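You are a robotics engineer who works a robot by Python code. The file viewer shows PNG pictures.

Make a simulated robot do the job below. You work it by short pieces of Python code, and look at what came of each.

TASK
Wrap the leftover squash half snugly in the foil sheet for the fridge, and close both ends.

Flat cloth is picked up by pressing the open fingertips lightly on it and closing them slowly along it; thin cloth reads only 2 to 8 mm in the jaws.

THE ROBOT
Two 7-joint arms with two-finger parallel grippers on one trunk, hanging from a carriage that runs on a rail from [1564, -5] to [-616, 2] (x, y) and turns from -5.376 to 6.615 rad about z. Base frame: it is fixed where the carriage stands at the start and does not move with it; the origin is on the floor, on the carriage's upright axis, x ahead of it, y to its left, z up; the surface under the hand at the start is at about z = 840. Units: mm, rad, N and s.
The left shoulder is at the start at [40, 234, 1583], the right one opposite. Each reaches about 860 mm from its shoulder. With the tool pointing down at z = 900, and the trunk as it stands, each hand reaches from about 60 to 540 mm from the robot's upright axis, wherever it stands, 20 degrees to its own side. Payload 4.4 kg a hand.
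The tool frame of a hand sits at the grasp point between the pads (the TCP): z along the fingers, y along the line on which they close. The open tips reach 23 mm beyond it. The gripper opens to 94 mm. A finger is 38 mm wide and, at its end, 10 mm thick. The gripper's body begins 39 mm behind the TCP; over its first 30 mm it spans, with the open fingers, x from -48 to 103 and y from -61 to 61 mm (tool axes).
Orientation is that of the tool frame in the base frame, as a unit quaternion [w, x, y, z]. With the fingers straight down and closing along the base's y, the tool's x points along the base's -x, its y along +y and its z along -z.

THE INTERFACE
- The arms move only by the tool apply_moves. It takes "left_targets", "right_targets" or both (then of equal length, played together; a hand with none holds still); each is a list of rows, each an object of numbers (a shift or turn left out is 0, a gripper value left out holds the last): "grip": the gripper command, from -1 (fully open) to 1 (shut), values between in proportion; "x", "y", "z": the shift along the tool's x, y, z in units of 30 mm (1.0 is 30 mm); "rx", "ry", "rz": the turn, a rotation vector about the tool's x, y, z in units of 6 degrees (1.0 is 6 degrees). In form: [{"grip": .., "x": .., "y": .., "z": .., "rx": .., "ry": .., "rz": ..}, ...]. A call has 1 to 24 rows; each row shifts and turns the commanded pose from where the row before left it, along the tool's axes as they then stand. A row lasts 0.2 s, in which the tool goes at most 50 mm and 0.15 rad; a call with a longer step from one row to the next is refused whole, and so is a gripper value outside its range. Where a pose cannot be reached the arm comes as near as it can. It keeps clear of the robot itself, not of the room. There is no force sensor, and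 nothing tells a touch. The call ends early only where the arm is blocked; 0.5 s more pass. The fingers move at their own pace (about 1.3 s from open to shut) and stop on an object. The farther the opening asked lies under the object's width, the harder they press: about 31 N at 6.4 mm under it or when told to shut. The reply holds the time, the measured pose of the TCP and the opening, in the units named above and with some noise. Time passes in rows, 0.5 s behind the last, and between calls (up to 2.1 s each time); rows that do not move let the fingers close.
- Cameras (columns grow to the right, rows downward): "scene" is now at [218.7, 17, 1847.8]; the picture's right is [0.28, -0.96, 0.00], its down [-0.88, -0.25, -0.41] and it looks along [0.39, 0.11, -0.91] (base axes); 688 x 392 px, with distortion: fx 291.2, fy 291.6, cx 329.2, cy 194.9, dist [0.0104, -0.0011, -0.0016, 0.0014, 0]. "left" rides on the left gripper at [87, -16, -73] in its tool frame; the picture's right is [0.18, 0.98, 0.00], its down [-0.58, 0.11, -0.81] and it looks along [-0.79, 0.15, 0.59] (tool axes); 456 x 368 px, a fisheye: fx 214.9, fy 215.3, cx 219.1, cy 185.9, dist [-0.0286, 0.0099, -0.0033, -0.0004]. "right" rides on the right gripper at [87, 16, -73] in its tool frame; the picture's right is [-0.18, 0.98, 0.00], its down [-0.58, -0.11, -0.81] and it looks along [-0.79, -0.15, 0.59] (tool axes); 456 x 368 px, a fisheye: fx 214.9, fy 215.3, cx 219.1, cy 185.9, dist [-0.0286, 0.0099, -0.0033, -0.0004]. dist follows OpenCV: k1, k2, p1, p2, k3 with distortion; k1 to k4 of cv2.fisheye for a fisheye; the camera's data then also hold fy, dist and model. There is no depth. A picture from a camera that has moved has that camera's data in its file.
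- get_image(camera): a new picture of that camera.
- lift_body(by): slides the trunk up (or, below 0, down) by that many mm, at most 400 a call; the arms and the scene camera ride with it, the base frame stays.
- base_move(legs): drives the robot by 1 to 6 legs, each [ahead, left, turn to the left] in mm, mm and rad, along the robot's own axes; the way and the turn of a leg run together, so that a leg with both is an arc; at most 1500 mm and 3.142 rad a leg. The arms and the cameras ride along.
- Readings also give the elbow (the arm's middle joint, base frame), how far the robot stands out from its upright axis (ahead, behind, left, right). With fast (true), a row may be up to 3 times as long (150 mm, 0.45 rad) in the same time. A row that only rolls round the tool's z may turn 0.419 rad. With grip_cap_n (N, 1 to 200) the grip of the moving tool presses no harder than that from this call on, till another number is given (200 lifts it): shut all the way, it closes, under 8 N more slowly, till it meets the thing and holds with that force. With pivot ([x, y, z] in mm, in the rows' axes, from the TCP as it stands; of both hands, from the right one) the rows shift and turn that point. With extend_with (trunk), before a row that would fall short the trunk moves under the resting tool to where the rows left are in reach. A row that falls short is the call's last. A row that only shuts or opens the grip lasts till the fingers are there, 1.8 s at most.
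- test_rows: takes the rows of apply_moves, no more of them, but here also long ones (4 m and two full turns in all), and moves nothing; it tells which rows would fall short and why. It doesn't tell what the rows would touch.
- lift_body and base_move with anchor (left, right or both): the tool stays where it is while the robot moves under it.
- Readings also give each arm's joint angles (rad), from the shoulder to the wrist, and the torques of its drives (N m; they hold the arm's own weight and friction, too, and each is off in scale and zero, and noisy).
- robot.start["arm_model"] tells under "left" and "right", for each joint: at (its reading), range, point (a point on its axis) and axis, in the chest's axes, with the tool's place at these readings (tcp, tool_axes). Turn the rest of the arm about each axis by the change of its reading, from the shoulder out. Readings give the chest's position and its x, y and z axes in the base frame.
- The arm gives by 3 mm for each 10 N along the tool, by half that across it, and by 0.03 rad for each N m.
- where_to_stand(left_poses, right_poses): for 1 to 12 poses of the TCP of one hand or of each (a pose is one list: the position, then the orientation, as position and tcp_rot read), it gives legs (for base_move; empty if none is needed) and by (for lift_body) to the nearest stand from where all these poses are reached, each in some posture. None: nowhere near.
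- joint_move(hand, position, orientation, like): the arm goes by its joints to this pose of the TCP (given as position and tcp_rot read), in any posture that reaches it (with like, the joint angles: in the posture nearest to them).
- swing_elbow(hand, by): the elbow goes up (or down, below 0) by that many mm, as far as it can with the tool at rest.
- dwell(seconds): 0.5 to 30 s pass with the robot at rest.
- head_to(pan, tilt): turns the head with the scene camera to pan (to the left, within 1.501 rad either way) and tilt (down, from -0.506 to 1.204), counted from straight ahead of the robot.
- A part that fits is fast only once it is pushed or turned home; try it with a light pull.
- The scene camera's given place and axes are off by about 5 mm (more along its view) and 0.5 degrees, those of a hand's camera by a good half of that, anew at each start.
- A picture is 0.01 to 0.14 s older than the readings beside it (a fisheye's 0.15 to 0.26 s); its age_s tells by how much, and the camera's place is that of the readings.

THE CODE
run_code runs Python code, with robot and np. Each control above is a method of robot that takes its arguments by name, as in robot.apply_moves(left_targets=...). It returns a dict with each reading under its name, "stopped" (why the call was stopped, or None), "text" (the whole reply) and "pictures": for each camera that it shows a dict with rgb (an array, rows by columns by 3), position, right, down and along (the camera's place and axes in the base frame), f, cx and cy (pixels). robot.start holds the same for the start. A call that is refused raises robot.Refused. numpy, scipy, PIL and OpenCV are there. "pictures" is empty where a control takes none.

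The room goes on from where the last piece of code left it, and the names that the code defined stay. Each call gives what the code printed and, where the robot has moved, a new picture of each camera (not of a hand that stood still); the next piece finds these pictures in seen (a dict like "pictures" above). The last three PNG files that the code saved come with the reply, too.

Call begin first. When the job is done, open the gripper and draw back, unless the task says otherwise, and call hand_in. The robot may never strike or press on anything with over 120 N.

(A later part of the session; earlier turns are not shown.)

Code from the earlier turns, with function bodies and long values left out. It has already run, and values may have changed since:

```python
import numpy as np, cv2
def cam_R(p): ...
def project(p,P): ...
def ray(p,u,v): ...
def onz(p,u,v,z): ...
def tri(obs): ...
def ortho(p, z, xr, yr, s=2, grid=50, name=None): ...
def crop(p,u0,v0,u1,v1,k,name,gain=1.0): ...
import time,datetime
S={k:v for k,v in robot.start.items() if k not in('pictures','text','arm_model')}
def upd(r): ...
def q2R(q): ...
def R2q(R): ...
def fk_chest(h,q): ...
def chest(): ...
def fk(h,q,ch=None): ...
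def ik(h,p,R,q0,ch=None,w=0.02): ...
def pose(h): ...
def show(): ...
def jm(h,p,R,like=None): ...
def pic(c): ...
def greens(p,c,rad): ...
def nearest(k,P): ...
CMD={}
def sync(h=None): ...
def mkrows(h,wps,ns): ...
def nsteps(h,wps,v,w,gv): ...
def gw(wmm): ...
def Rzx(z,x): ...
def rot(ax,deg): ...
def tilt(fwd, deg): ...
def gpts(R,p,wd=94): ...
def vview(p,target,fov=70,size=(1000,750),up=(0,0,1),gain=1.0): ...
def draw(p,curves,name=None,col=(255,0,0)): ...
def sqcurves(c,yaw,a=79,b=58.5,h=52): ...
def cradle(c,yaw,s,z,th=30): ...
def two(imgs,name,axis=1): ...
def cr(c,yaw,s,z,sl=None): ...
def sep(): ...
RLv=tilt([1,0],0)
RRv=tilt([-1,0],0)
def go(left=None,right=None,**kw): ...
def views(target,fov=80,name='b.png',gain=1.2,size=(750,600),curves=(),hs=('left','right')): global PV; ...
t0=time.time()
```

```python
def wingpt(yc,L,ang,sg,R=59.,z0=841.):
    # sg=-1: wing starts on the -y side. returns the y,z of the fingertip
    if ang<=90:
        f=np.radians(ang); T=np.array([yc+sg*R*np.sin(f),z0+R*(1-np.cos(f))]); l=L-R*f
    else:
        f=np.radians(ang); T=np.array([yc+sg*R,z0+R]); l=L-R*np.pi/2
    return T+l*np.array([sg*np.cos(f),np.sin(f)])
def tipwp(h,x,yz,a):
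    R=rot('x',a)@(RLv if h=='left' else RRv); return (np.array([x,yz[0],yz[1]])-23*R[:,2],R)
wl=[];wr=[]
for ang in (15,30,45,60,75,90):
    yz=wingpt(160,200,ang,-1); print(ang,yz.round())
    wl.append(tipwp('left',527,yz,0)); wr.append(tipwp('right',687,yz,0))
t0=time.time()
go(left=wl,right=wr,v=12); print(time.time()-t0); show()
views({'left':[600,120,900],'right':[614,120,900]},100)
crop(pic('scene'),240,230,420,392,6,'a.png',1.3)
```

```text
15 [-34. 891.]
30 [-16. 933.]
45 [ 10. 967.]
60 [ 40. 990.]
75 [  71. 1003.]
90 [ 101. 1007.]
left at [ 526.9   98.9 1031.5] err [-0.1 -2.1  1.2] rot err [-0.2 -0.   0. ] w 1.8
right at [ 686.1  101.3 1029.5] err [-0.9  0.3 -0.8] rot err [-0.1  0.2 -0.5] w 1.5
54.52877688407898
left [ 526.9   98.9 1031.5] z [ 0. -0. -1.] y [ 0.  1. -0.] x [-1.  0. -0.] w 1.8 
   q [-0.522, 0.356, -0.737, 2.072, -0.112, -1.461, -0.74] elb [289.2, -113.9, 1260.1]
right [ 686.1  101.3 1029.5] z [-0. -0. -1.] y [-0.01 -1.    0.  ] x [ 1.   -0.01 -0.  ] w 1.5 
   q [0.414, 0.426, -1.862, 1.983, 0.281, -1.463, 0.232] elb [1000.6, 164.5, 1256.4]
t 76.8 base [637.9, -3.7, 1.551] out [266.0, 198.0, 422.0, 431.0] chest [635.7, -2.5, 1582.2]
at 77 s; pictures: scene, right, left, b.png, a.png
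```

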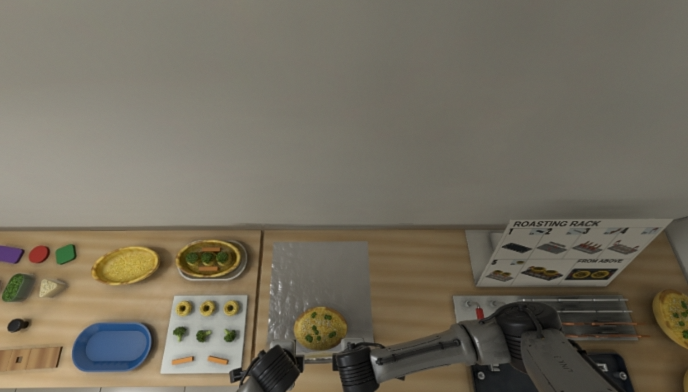

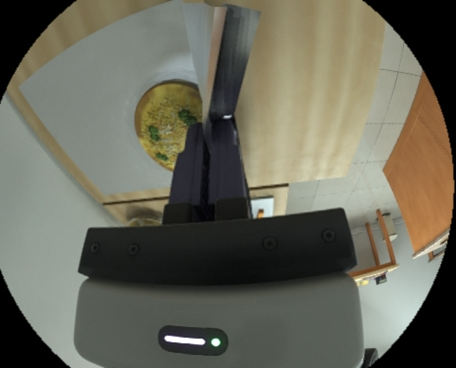

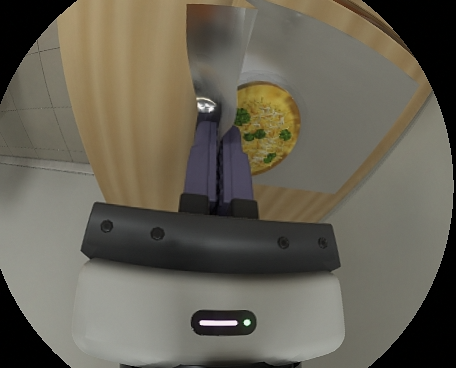

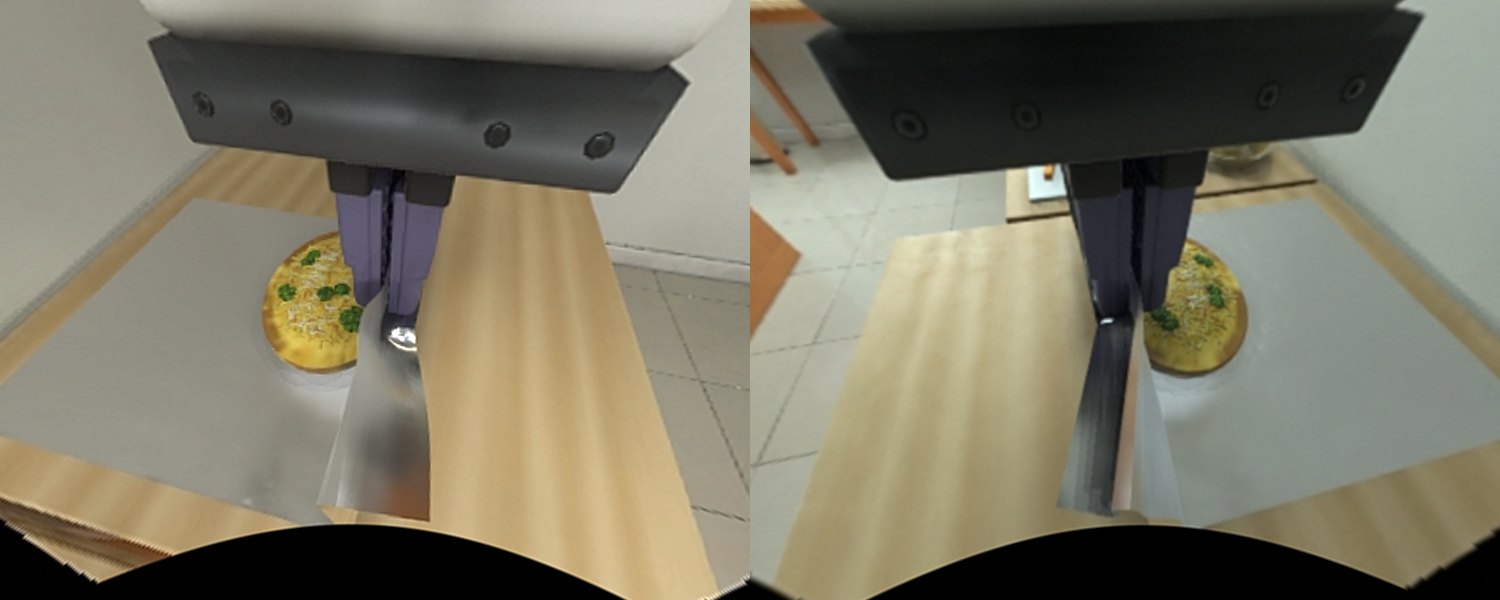

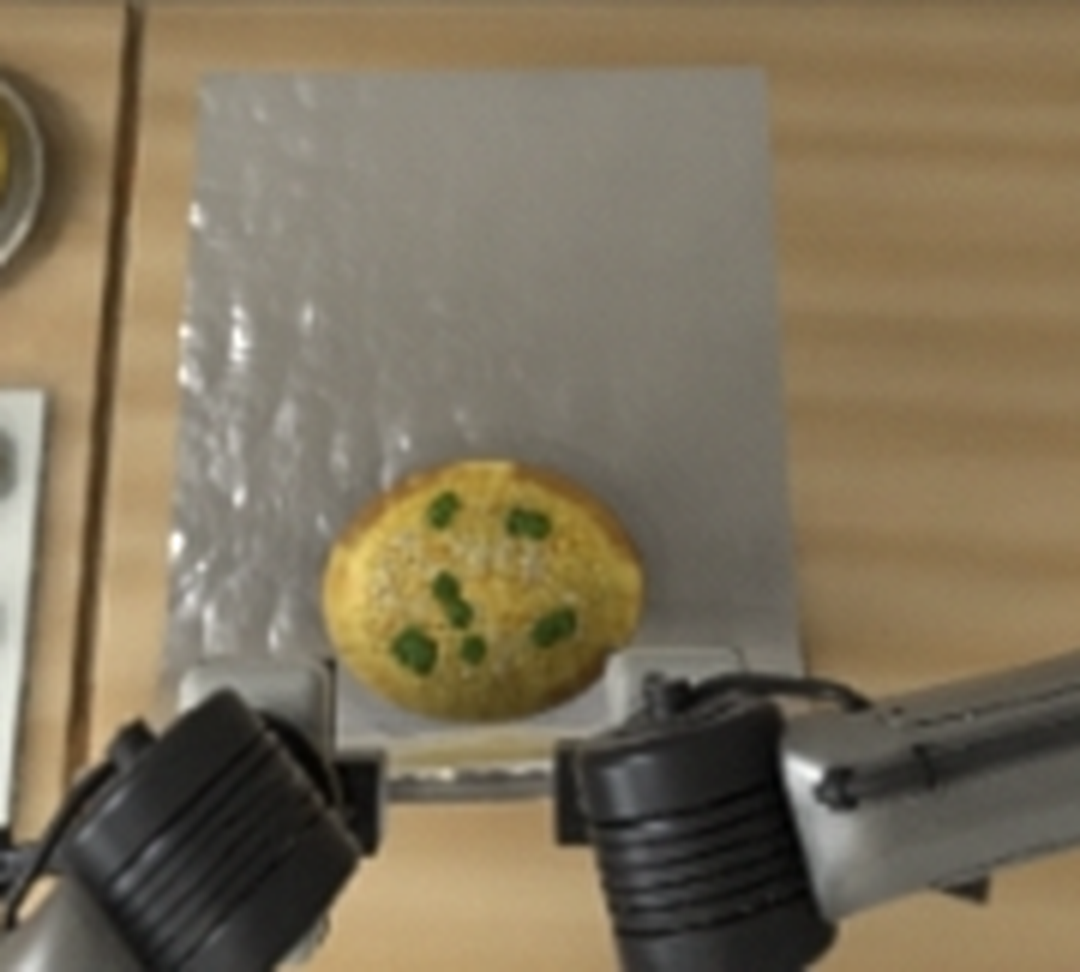

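```python
wl=[];wr=[]
for ang,a in ((105,-5),(120,-12),(135,-22),(150,-32),(162,-40),(172,-45)):
    yz=wingpt(160,202,ang,-1); print(ang,yz.round())
    wl.append(tipwp('left',527,yz,a)); wr.append(tipwp('right',687,yz,a))
for h,w_ in(('left',wl),('right',wr)):
    q=np.array(S[h+'_joint angles'])
    for p,R in w_: q,e1,e2=ik(h,p,R,q)
    print(h,q.round(2),e1,e2,fk(h,q)[2][3].round(),fk(h,q)[2][5].round())
r=go(left=wl,right=wr,test=True)
if 'every row' in r['text']:
    go(left=wl[:5],right=wr[:5],v=10); show()
    views({'left':[600,170,880],'right':[614,170,880]},100)
    crop(pic('scene'),240,230,420,392,6,'a.png',1.3)
```

```text
105 [ 129. 1006.]
120 [156. 995.]
135 [178. 977.]
150 [196. 955.]
162 [205. 934.]
172 [209. 915.]
left [ 0.06  0.07 -0.54  1.12  0.47 -1.84 -1.09] 6.183874336640532e-05 2.3929761015168236e-07 [ 391.   92. 1210.] [ 527.  340. 1046.]
right [ 0.51  0.17 -1.55  1.    1.34 -1.41 -0.73] 9.181303477647593e-05 4.7144457956105925e-07 [ 905.  215. 1255.] [ 687.  340. 1046.]
every row is in reach
left at [527.2 217.8 952.9] err [ 0.2 -2.   1.5] rot err [0.  0.1 0.1] w 1.8
right at [689.3 221.  952.8] err [2.3 1.2 1.4] rot err [ 0.1  0.1 -0. ] w 1.5
left [527.2 217.8 952.9] z [-0.   -0.64 -0.77] y [-0.    0.77 -0.64] x [-1. -0.  0.] w 1.8 
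   q [-0.014, 0.119, -0.548, 1.323, 0.452, -1.855, -1.033] elb [374.6, 65.4, 1209.4]
right [689.3 221.  952.8] z [-0.   -0.64 -0.77] y [ 0.   -0.77  0.64] x [ 1. -0. -0.] w 1.5 
   q [0.55, 0.244, -1.63, 1.213, 1.311, -1.342, -0.576] elb [937.1, 226.1, 1265.8]
t 81.3 base [637.9, -3.7, 1.551] out [392.0, 94.0, 338.0, 367.0] chest [635.7, -2.6, 1582.4]
at 82 s; pictures: scene, right, left, b.png, a.png
```

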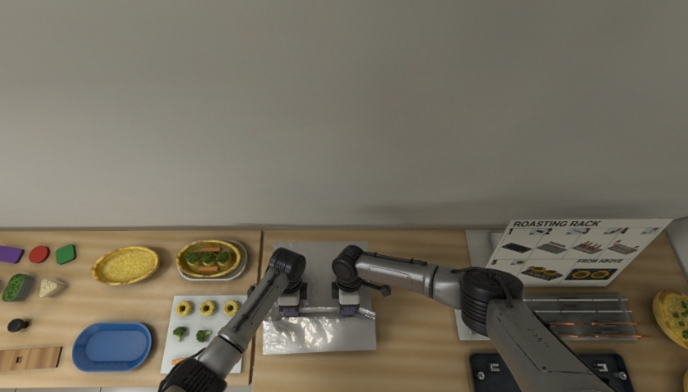

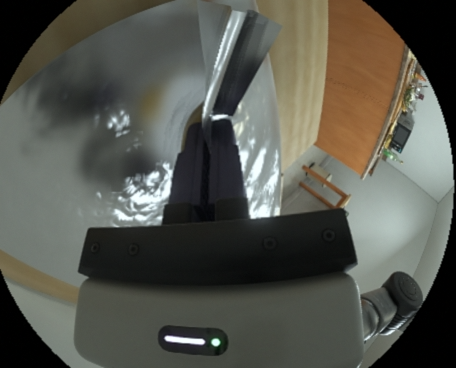

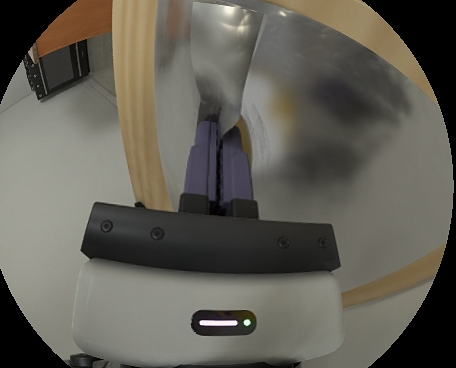

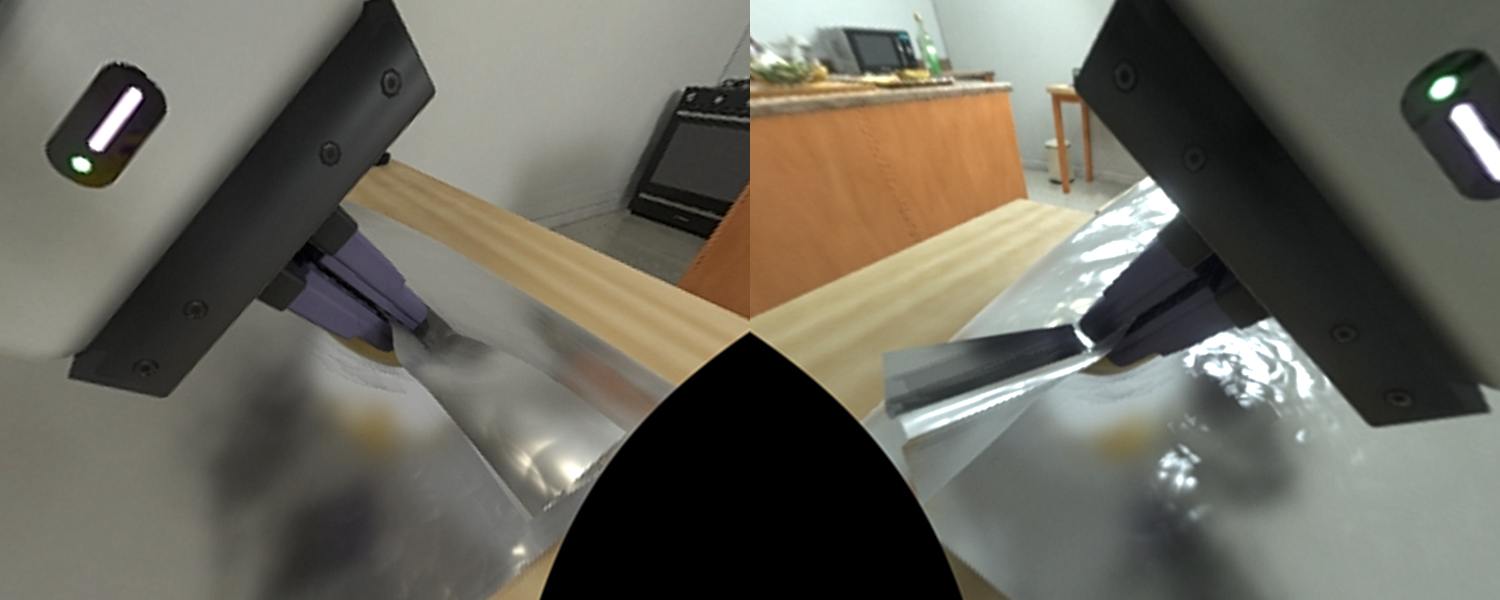

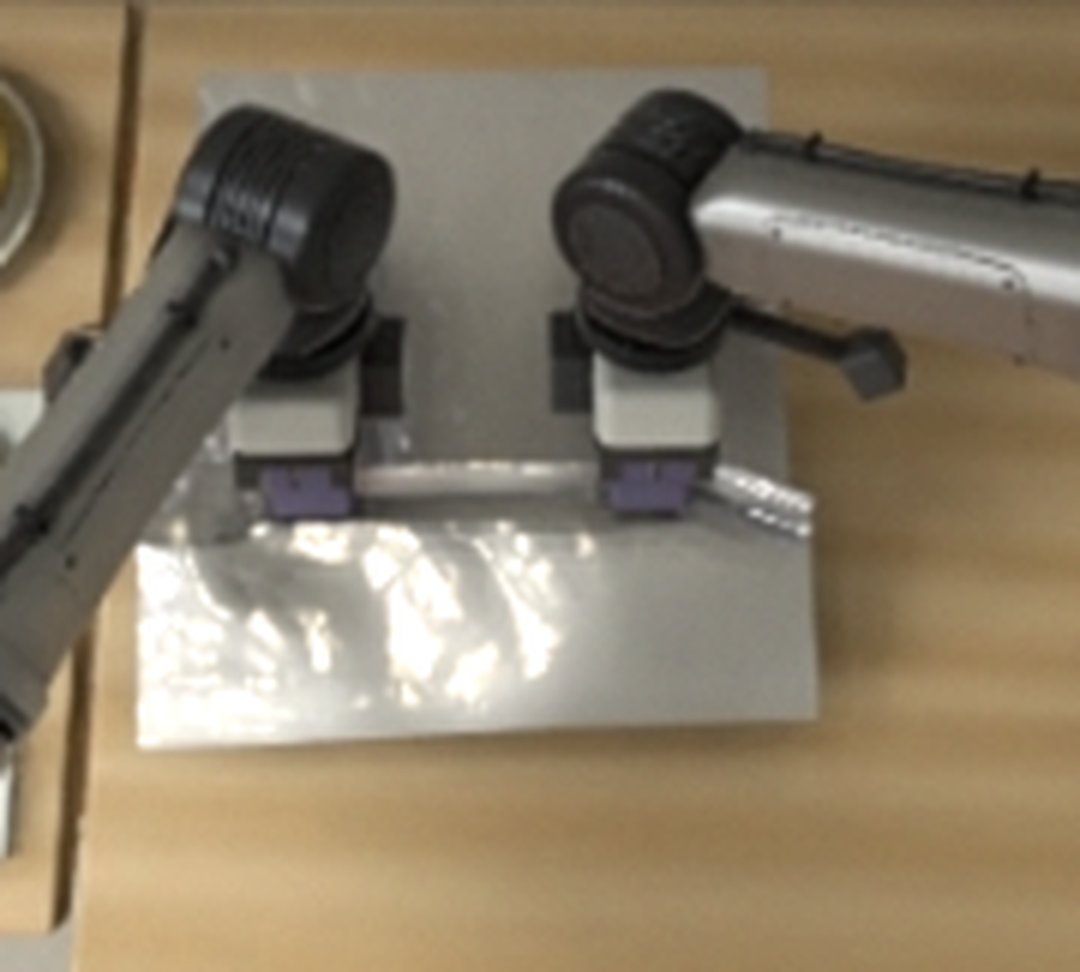

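```python
pts=[((209,915),-46),((209,900),-50)]
go(left=[tipwp('left',527,yz,a) for yz,a in pts],right=[tipwp('right',687,yz,a) for yz,a in pts],v=7); show()
views({'left':[600,170,880],'right':[614,170,880]},100)
crop(pic('scene'),240,230,420,392,6,'a.png',1.3)
```

```text
left at [526.1 227.2 916.8] err [-0.9  0.6  2. ] rot err [-0.1  0.   0.4] w 1.8
right at [688.  228.5 914.5] err [ 1.   1.9 -0.3] rot err [ 0.2  0.3 -0.4] w 1.5
left [526.1 227.2 916.8] z [ 0.   -0.77 -0.64] y [-0.    0.64 -0.77] x [-1.   -0.01  0.  ] w 1.8 
   q [0.131, 0.042, -0.543, 0.934, 0.506, -1.819, -1.136] elb [405.4, 117.4, 1214.8]
right [688.  228.5 914.5] z [-0.01 -0.76 -0.65] y [-0.   -0.65  0.76] x [ 1.   -0.01 -0.01] w 1.5 
   q [0.513, 0.075, -1.581, 0.777, 1.45, -1.424, -0.871] elb [872.9, 218.3, 1252.5]
t 83.5 base [637.9, -3.7, 1.551] out [419.0, 94.0, 310.0, 303.0] chest [635.8, -2.5, 1582.4]
at 84 s; pictures: scene, right, left, b.png, a.png
```

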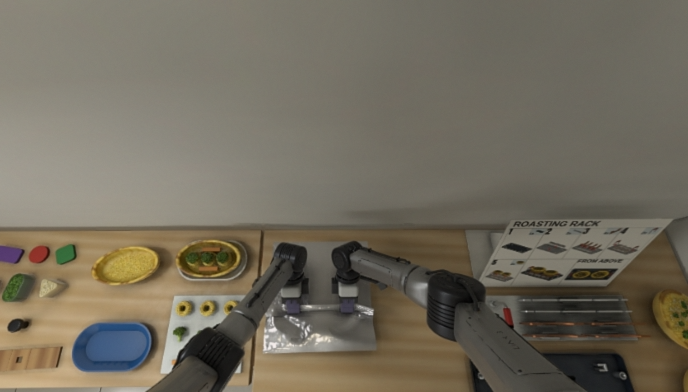

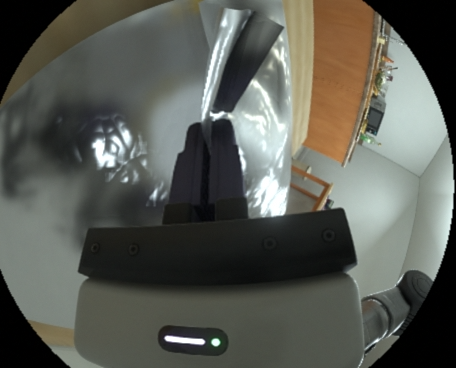

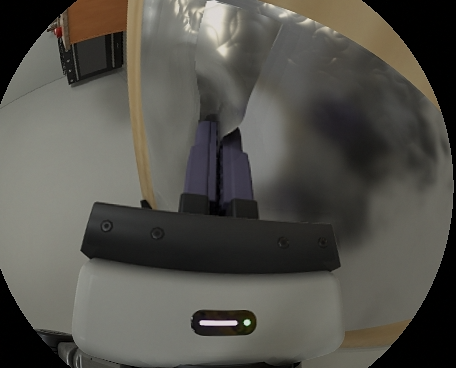

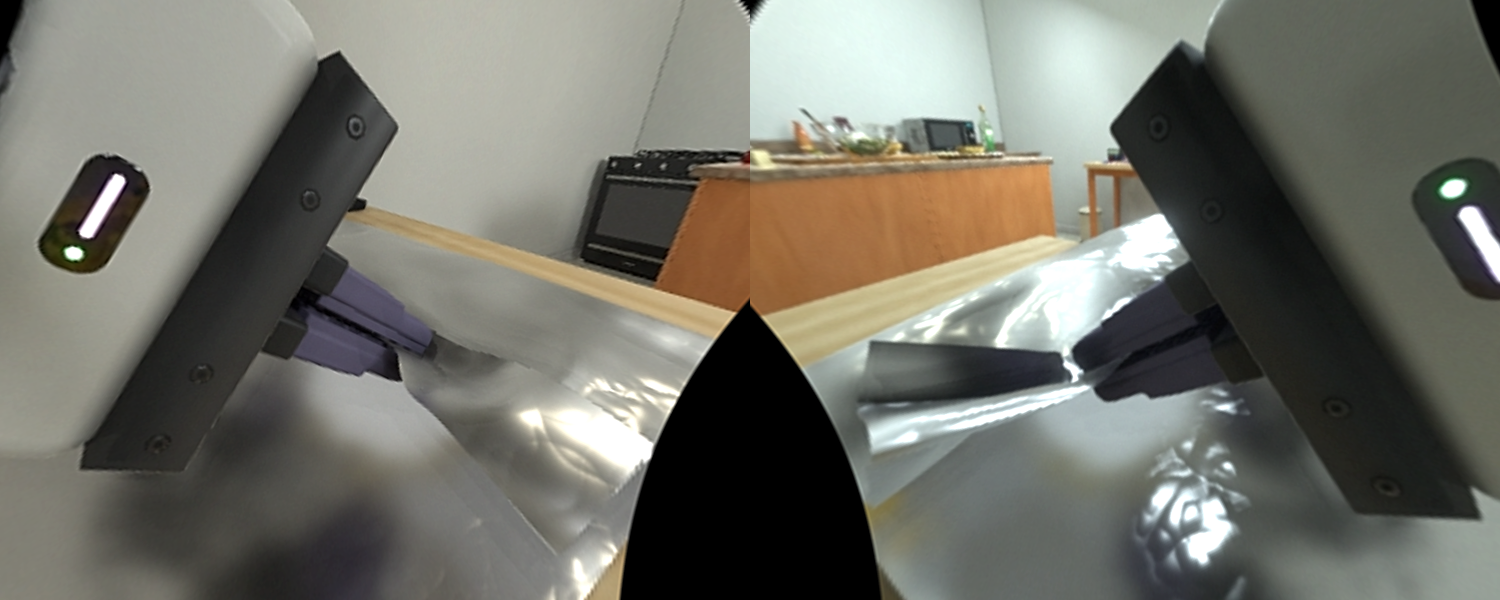

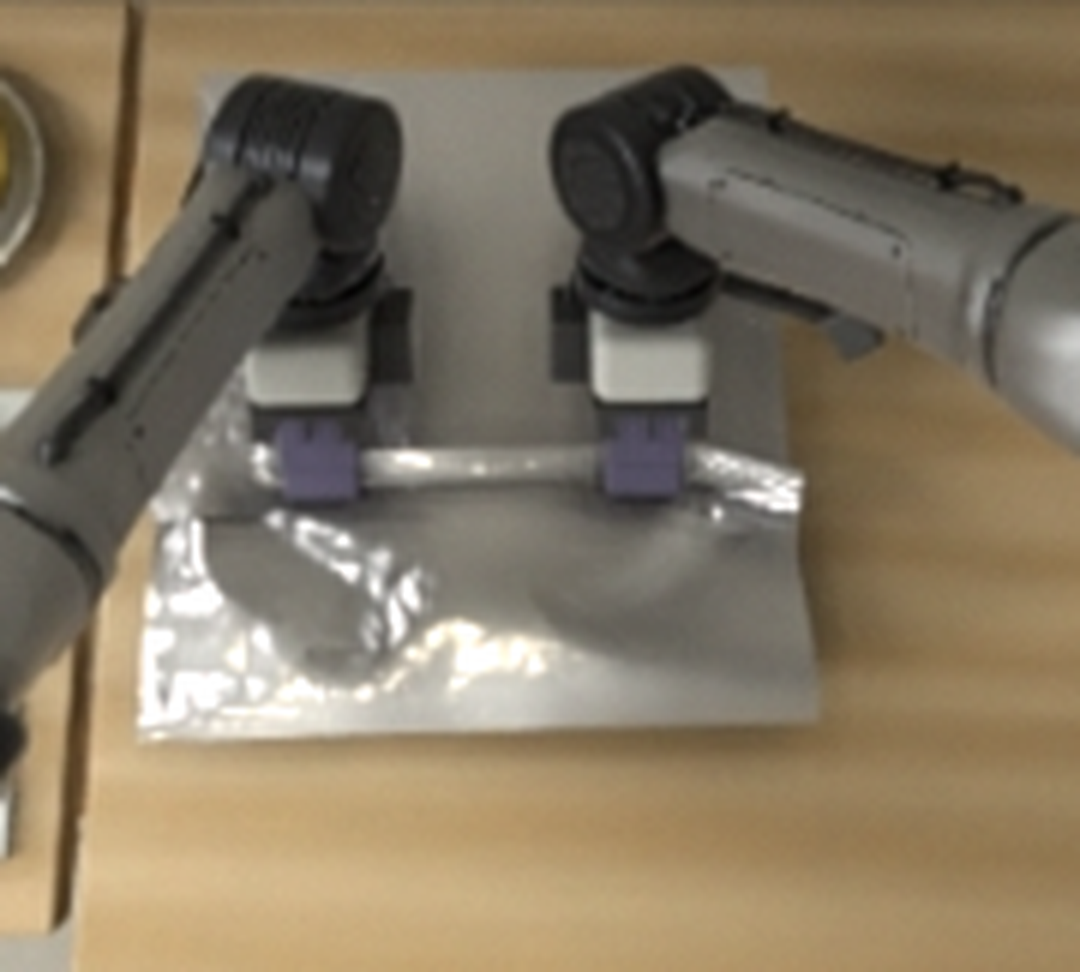

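```python
def rel(h,d=(0,0,0),dz=0,g=None):
    p,R=CMD[h]; return (p+np.array(d,float)+R[:,2]*dz,R,g)
go(left=[rel('left',g=gw(18))],right=[rel('right',g=gw(18))])
go(left=[rel('left',dz=-30),(np.array([500,240,990.]),RLv)],right=[rel('right',dz=-30),(np.array([714,240,990.]),RRv)],v=15,w=0.12)
crop(pic('scene'),240,230,420,392,6,'a.png',1.3)
# low views into the two ends
go(left=[([440,175,975],tilt([1,0],20),-1),([440,165,930],tilt([1,0],25))],right=[([790,175,975],tilt([-1,0],20),-1),([810,165,900],tilt([-1,0],38))],v=30,w=0.12)
show()
views([607,165,880],70)
```

```text
left at [525.6 227.3 916. ] err [-1.4  0.7  1.2] rot err [-0.1  0.1  0.3] w 18.0
right at [687.4 227.8 915.1] err [0.4 1.2 0.3] rot err [ 0.4 -0.1 -0.2] w 17.8
left at [499.  239.1 991. ] err [-1.  -0.9  1. ] rot err [0.1 0.3 0.1] w 18.0
right at [714.2 241.3 989.2] err [ 0.2  1.3 -0.8] rot err [-0.   0.2 -0.1] w 17.8
left at [440.  163.3 931.6] err [ 0.  -1.7  1.6] rot err [0.1 0.  0.1] w 94.0
right at [809.6 164.  901.3] err [-0.4 -1.   1.3] rot err [ 0.3  0.  -0.3] w 93.6
left [440.  163.3 931.6] z [ 0.42  0.   -0.91] y [-0.  1.  0.] x [-0.91 -0.   -0.42] w 94.0 
   q [-0.414, 0.517, -0.51, 1.658, 0.714, -0.855, -1.269] elb [231.7, -62.0, 1267.6]
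right [809.6 164.  901.3] z [-0.62  0.01 -0.79] y [-0.01 -1.   -0.  ] x [ 0.79 -0.   -0.62] w 93.6 
   q [0.442, 0.691, -1.916, 1.431, 0.485, -0.019, -0.159] elb [1092.1, 148.8, 1300.2]
t 89.3 base [637.9, -3.7, 1.551] out [266.0, 149.0, 488.0, 531.0] chest [635.7, -2.4, 1582.9]
at 89 s; pictures: scene, right, left, a.png, b.png
```

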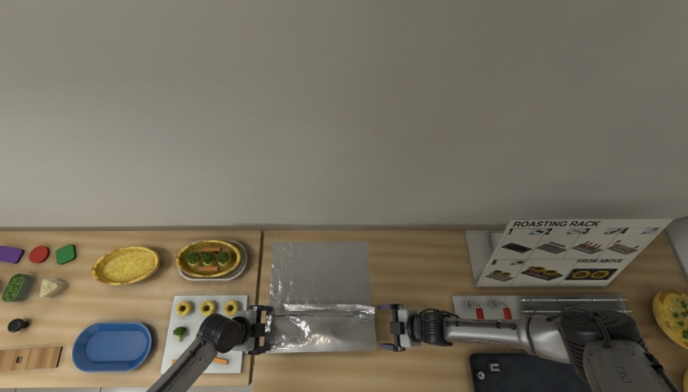

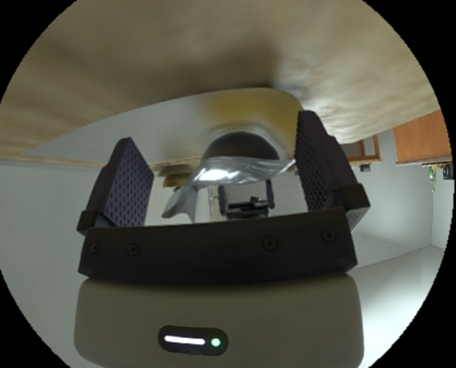

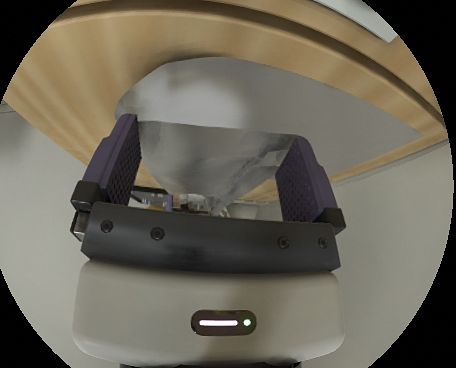

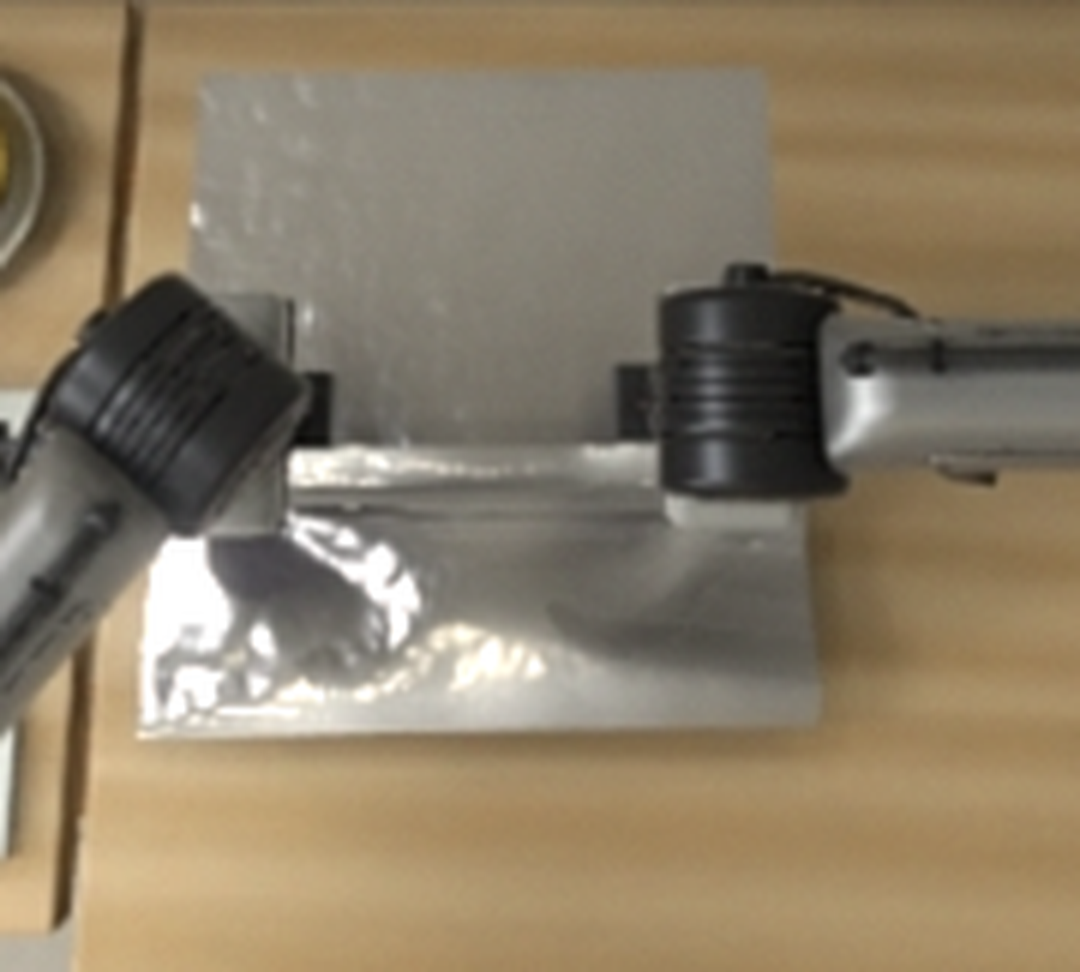

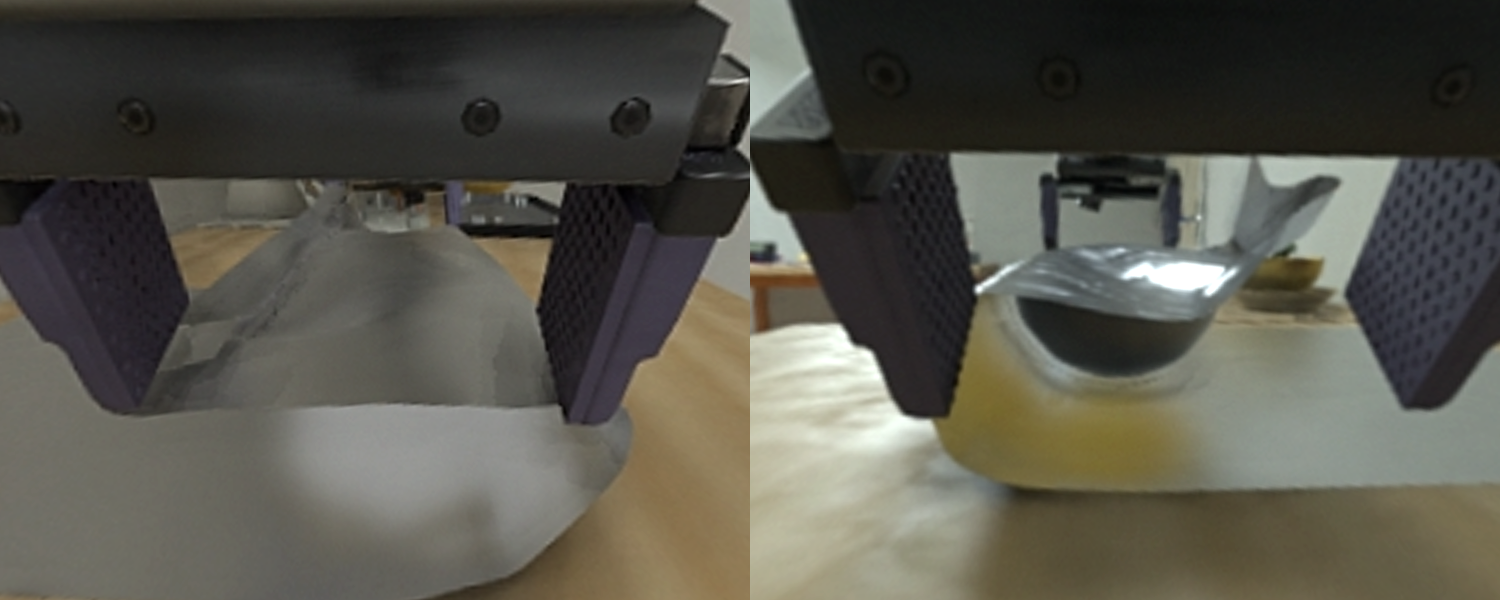

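```python
def planeview(p,axis,val,ar,zr,s=4,grid=20,gain=1.2,flip=False):
    # picture of the upright plane x=val (axis 0) or y=val (axis 1)
    a=np.arange(ar[0],ar[1],1/s); z=np.arange(zr[1],zr[0],-1/s); A,Z=np.meshgrid(a,z)
    Pn=np.stack([np.full_like(A,val),A,Z],-1) if axis==0 else np.stack([A,np.full_like(A,val),Z],-1)
    uv=project(p,Pn).astype(np.float32); im=cv2.remap(p['rgb'],uv[...,0],uv[...,1],cv2.INTER_CUBIC)
    im=np.clip(im.astype(float)*gain,0,255).astype(np.uint8); ov=im.copy()
    for v in range(int(np.ceil(ar[0]/grid))*grid,int(ar[1])+1,grid):
        c=int((v-ar[0])*s); cv2.line(ov,(c,0),(c,im.shape[0]),(0,255,255),1)
        for I in(im,ov): cv2.putText(I,str(v),(c+2,12),0,0.4,(255,255,0),1)
    for v in range(int(np.ceil(zr[0]/grid))*grid,int(zr[1])+1,grid):
        r=int((zr[1]-v)*s); cv2.line(ov,(0,r),(im.shape[1],r),(0,255,255),1)
        for I in(im,ov): cv2.putText(I,str(v),(2,r-2),0,0.4,(255,255,0),1)
    return cv2.addWeighted(im,0.78,ov,0.22,0)
go(left=[([415,165,950],tilt([1,0],28))],right=[([860,165,900],tilt([-1,0],40))],v=20)
pl,pr=pic('left'),pic('right'); print(pl['position'],pr['position'])
two([planeview(pl,0,443,(60,280),(820,960),3.5),planeview(pr,0,771,(60,280),(820,960),3.5)],'a.png')
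two([planeview(pl,0,607,(60,280),(820,960),3.5),planeview(pr,0,607,(60,280),(820,960),3.5)],'b.png')
```

```text
left at [415.8 163.1 951.7] err [ 0.8 -1.9  1.7] rot err [0.1 0.1 0. ] w 94.0
right at [861.7 166.1 901.1] err [1.7 1.1 1.1] rot err [ 0.2 -0.1 -0.3] w 93.6
[305.5 146.8 975.4] [975.1 149.8 900.6]
at 90 s; pictures: scene, right, left, a.png, b.png
```

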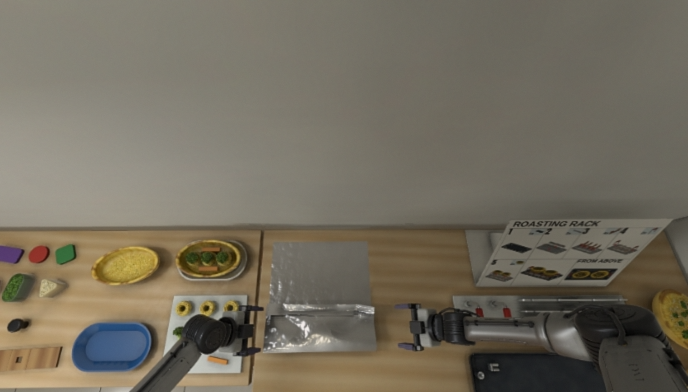

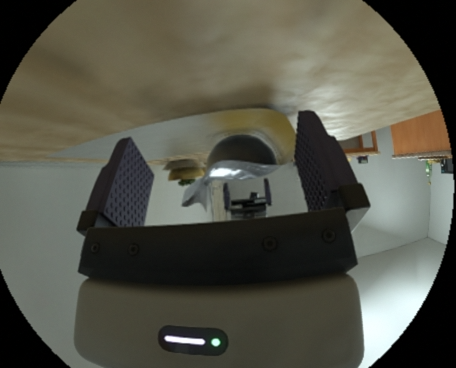

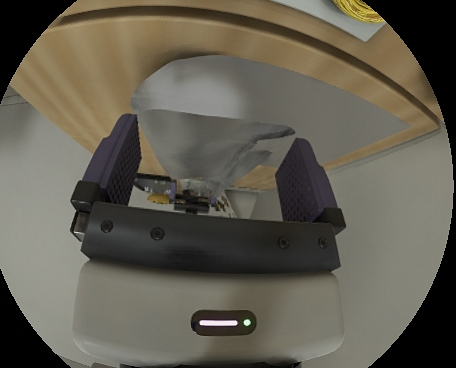

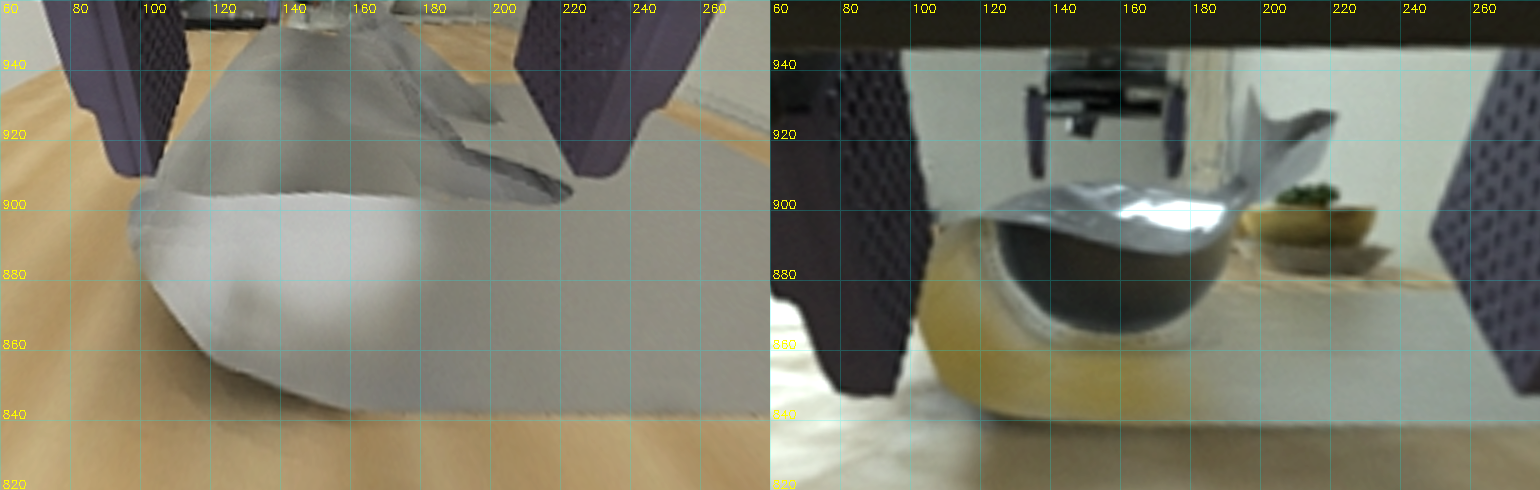

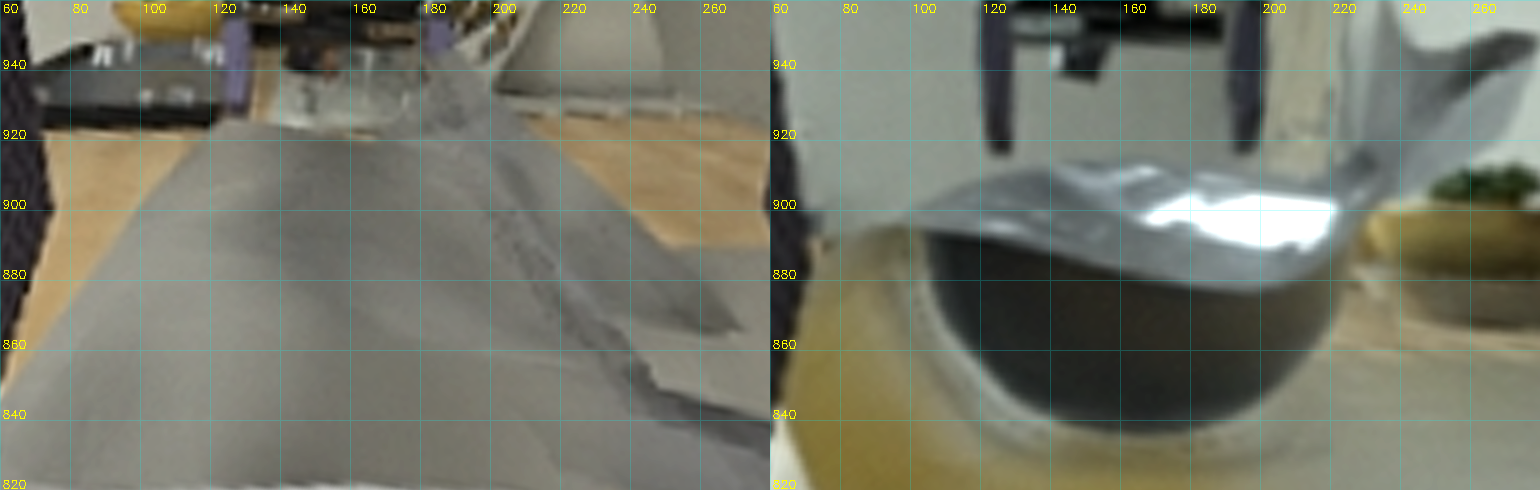

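```python
def tp(tip,R,g=None): return (np.array(tip,float)-23*R[:,2],R,g)
RL12=tilt([1,0],12); RR12=tilt([-1,0],12)
def sym(pts,RL,RR,xc=607,g=None):
    return dict(left=[tp([xc-d,y,z],RL,g) for d,y,z in pts],right=[tp([xc+d,y,z],RR,g) for d,y,z in pts])
go(left=[([470,165,975],RL12,1)],right=[([760,165,975],RR12,1)],v=35,w=0.14)
go(**sym([(58,165,945),(58,170,915)],RL12,RR12),v=25)
go(**sym([(58,205,912),(58,228,908),(58,236,895),(58,234,880)],RL12,RR12),v=8)
crop(pic('scene'),240,230,420,392,6,'a.png',1.3)
views([607,200,880],100)
```

```text
left at [469.5 163.4 976.4] err [-0.5 -1.6  1.4] rot err [-0.1  0.2 -0. ] w 0.0
right at [759.7 166.5 978.7] err [-0.3  1.5  3.7] rot err [ 0.2 -0.1 -0.3] w 0.0
left at [543.8 168.  940. ] err [-0.4 -2.   2.5] rot err [-0.1  0.2 -0. ] w 0.0
right at [669.3 169.9 938.1] err [-0.5 -0.1  0.6] rot err [ 0.1  0.  -0.1] w 0.0
left at [543.2 234.1 902.3] err [-1.   0.1 -0.2] rot err [-0.1  0.2 -0. ] w 0.0
right at [671.6 234.7 901.7] err [ 1.8  0.7 -0.8] rot err [ 0.2 -0.1 -0.1] w 0.0
at 97 s; pictures: scene, right, left, a.png, b.png
```

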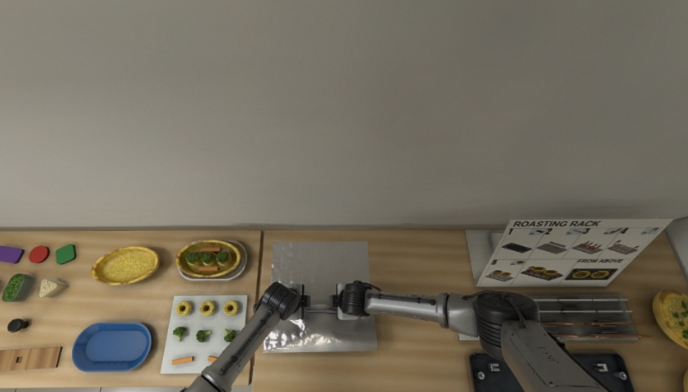

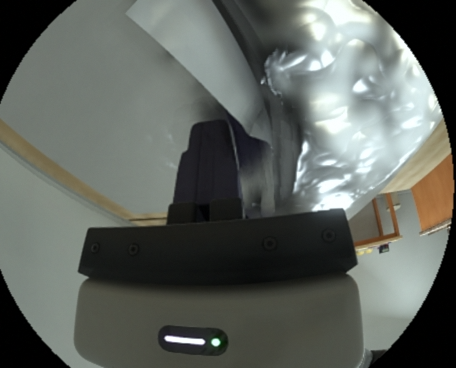

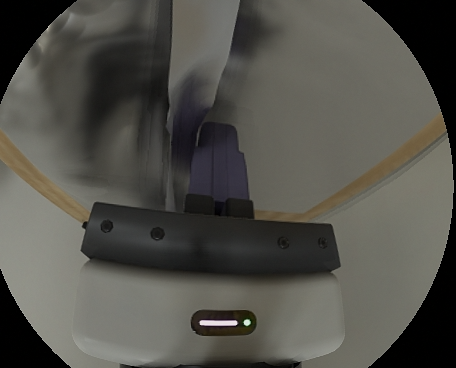

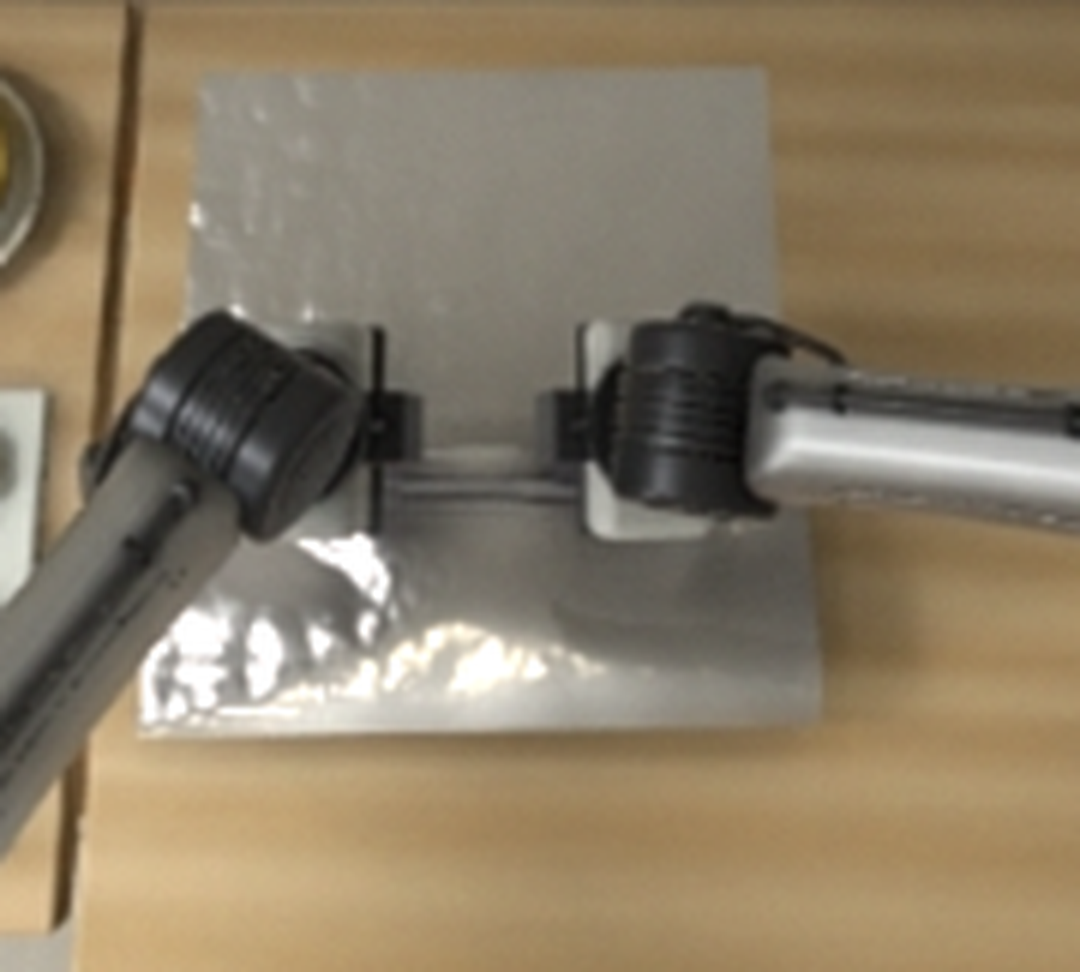

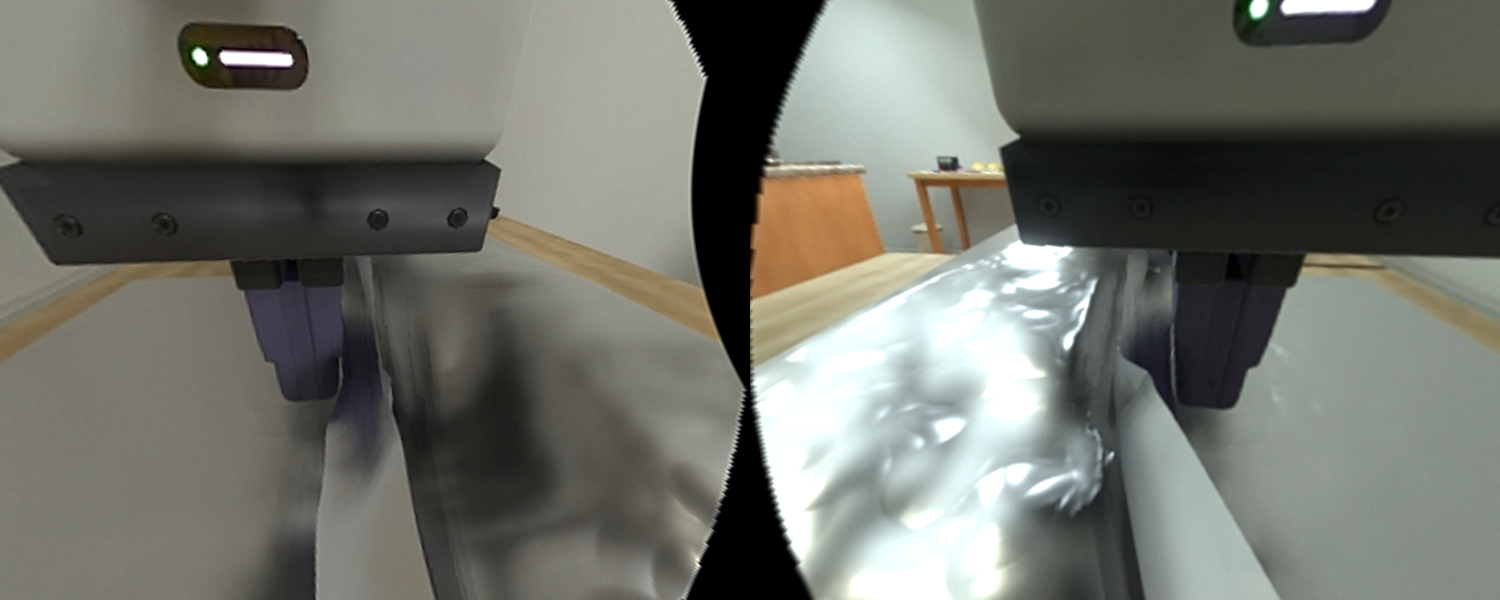

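```python
go(**sym([(62,226,876)],RL12,RR12),v=5)
go(**sym([(62,255,880),(75,260,945)],RL12,RR12),v=20)
def endlook(z=900,yy=165,xr=860,xl=415):
    go(left=[([xl+40,yy+20,985],tilt([1,0],20),-1),([xl,yy,950],tilt([1,0],28))],right=[([xr-50,yy+20,975],tilt([-1,0],25),-1),([xr,yy,z],tilt([-1,0],40))],v=40,w=0.14)
    pl,pr=pic('left'),pic('right')
    two([planeview(pl,0,443,(60,280),(820,960),3.5),planeview(pr,0,771,(60,280),(820,960),3.5)],'b.png')
    crop(pic('scene'),240,230,420,392,6,'a.png',1.3)
endlook()
```

```text
left at [539.6 225.  898.3] err [-0.6 -1.  -0.2] rot err [-0.1  0.2 -0. ] w 0.0
right at [675.5 227.5 898.2] err [ 1.7  1.5 -0.3] rot err [ 0.2 -0.1 -0.1] w 0.0
left at [526.5 258.7 969.4] err [-0.7 -1.3  1.9] rot err [-0.1  0.2 -0. ] w 0.0
right at [687.1 260.2 966.7] err [ 0.3  0.2 -0.8] rot err [ 0.2 -0.1 -0.3] w 0.0
left at [412.2 164.2 952.5] err [-2.8 -0.8  2.5] rot err [0.2 0.3 0.1] w 93.6
right at [859.8 165.3 900.2] err [-0.2  0.3  0.2] rot err [-0.1  0.2 -0.2] w 93.6
at 102 s; pictures: scene, right, left, b.png, a.png
```

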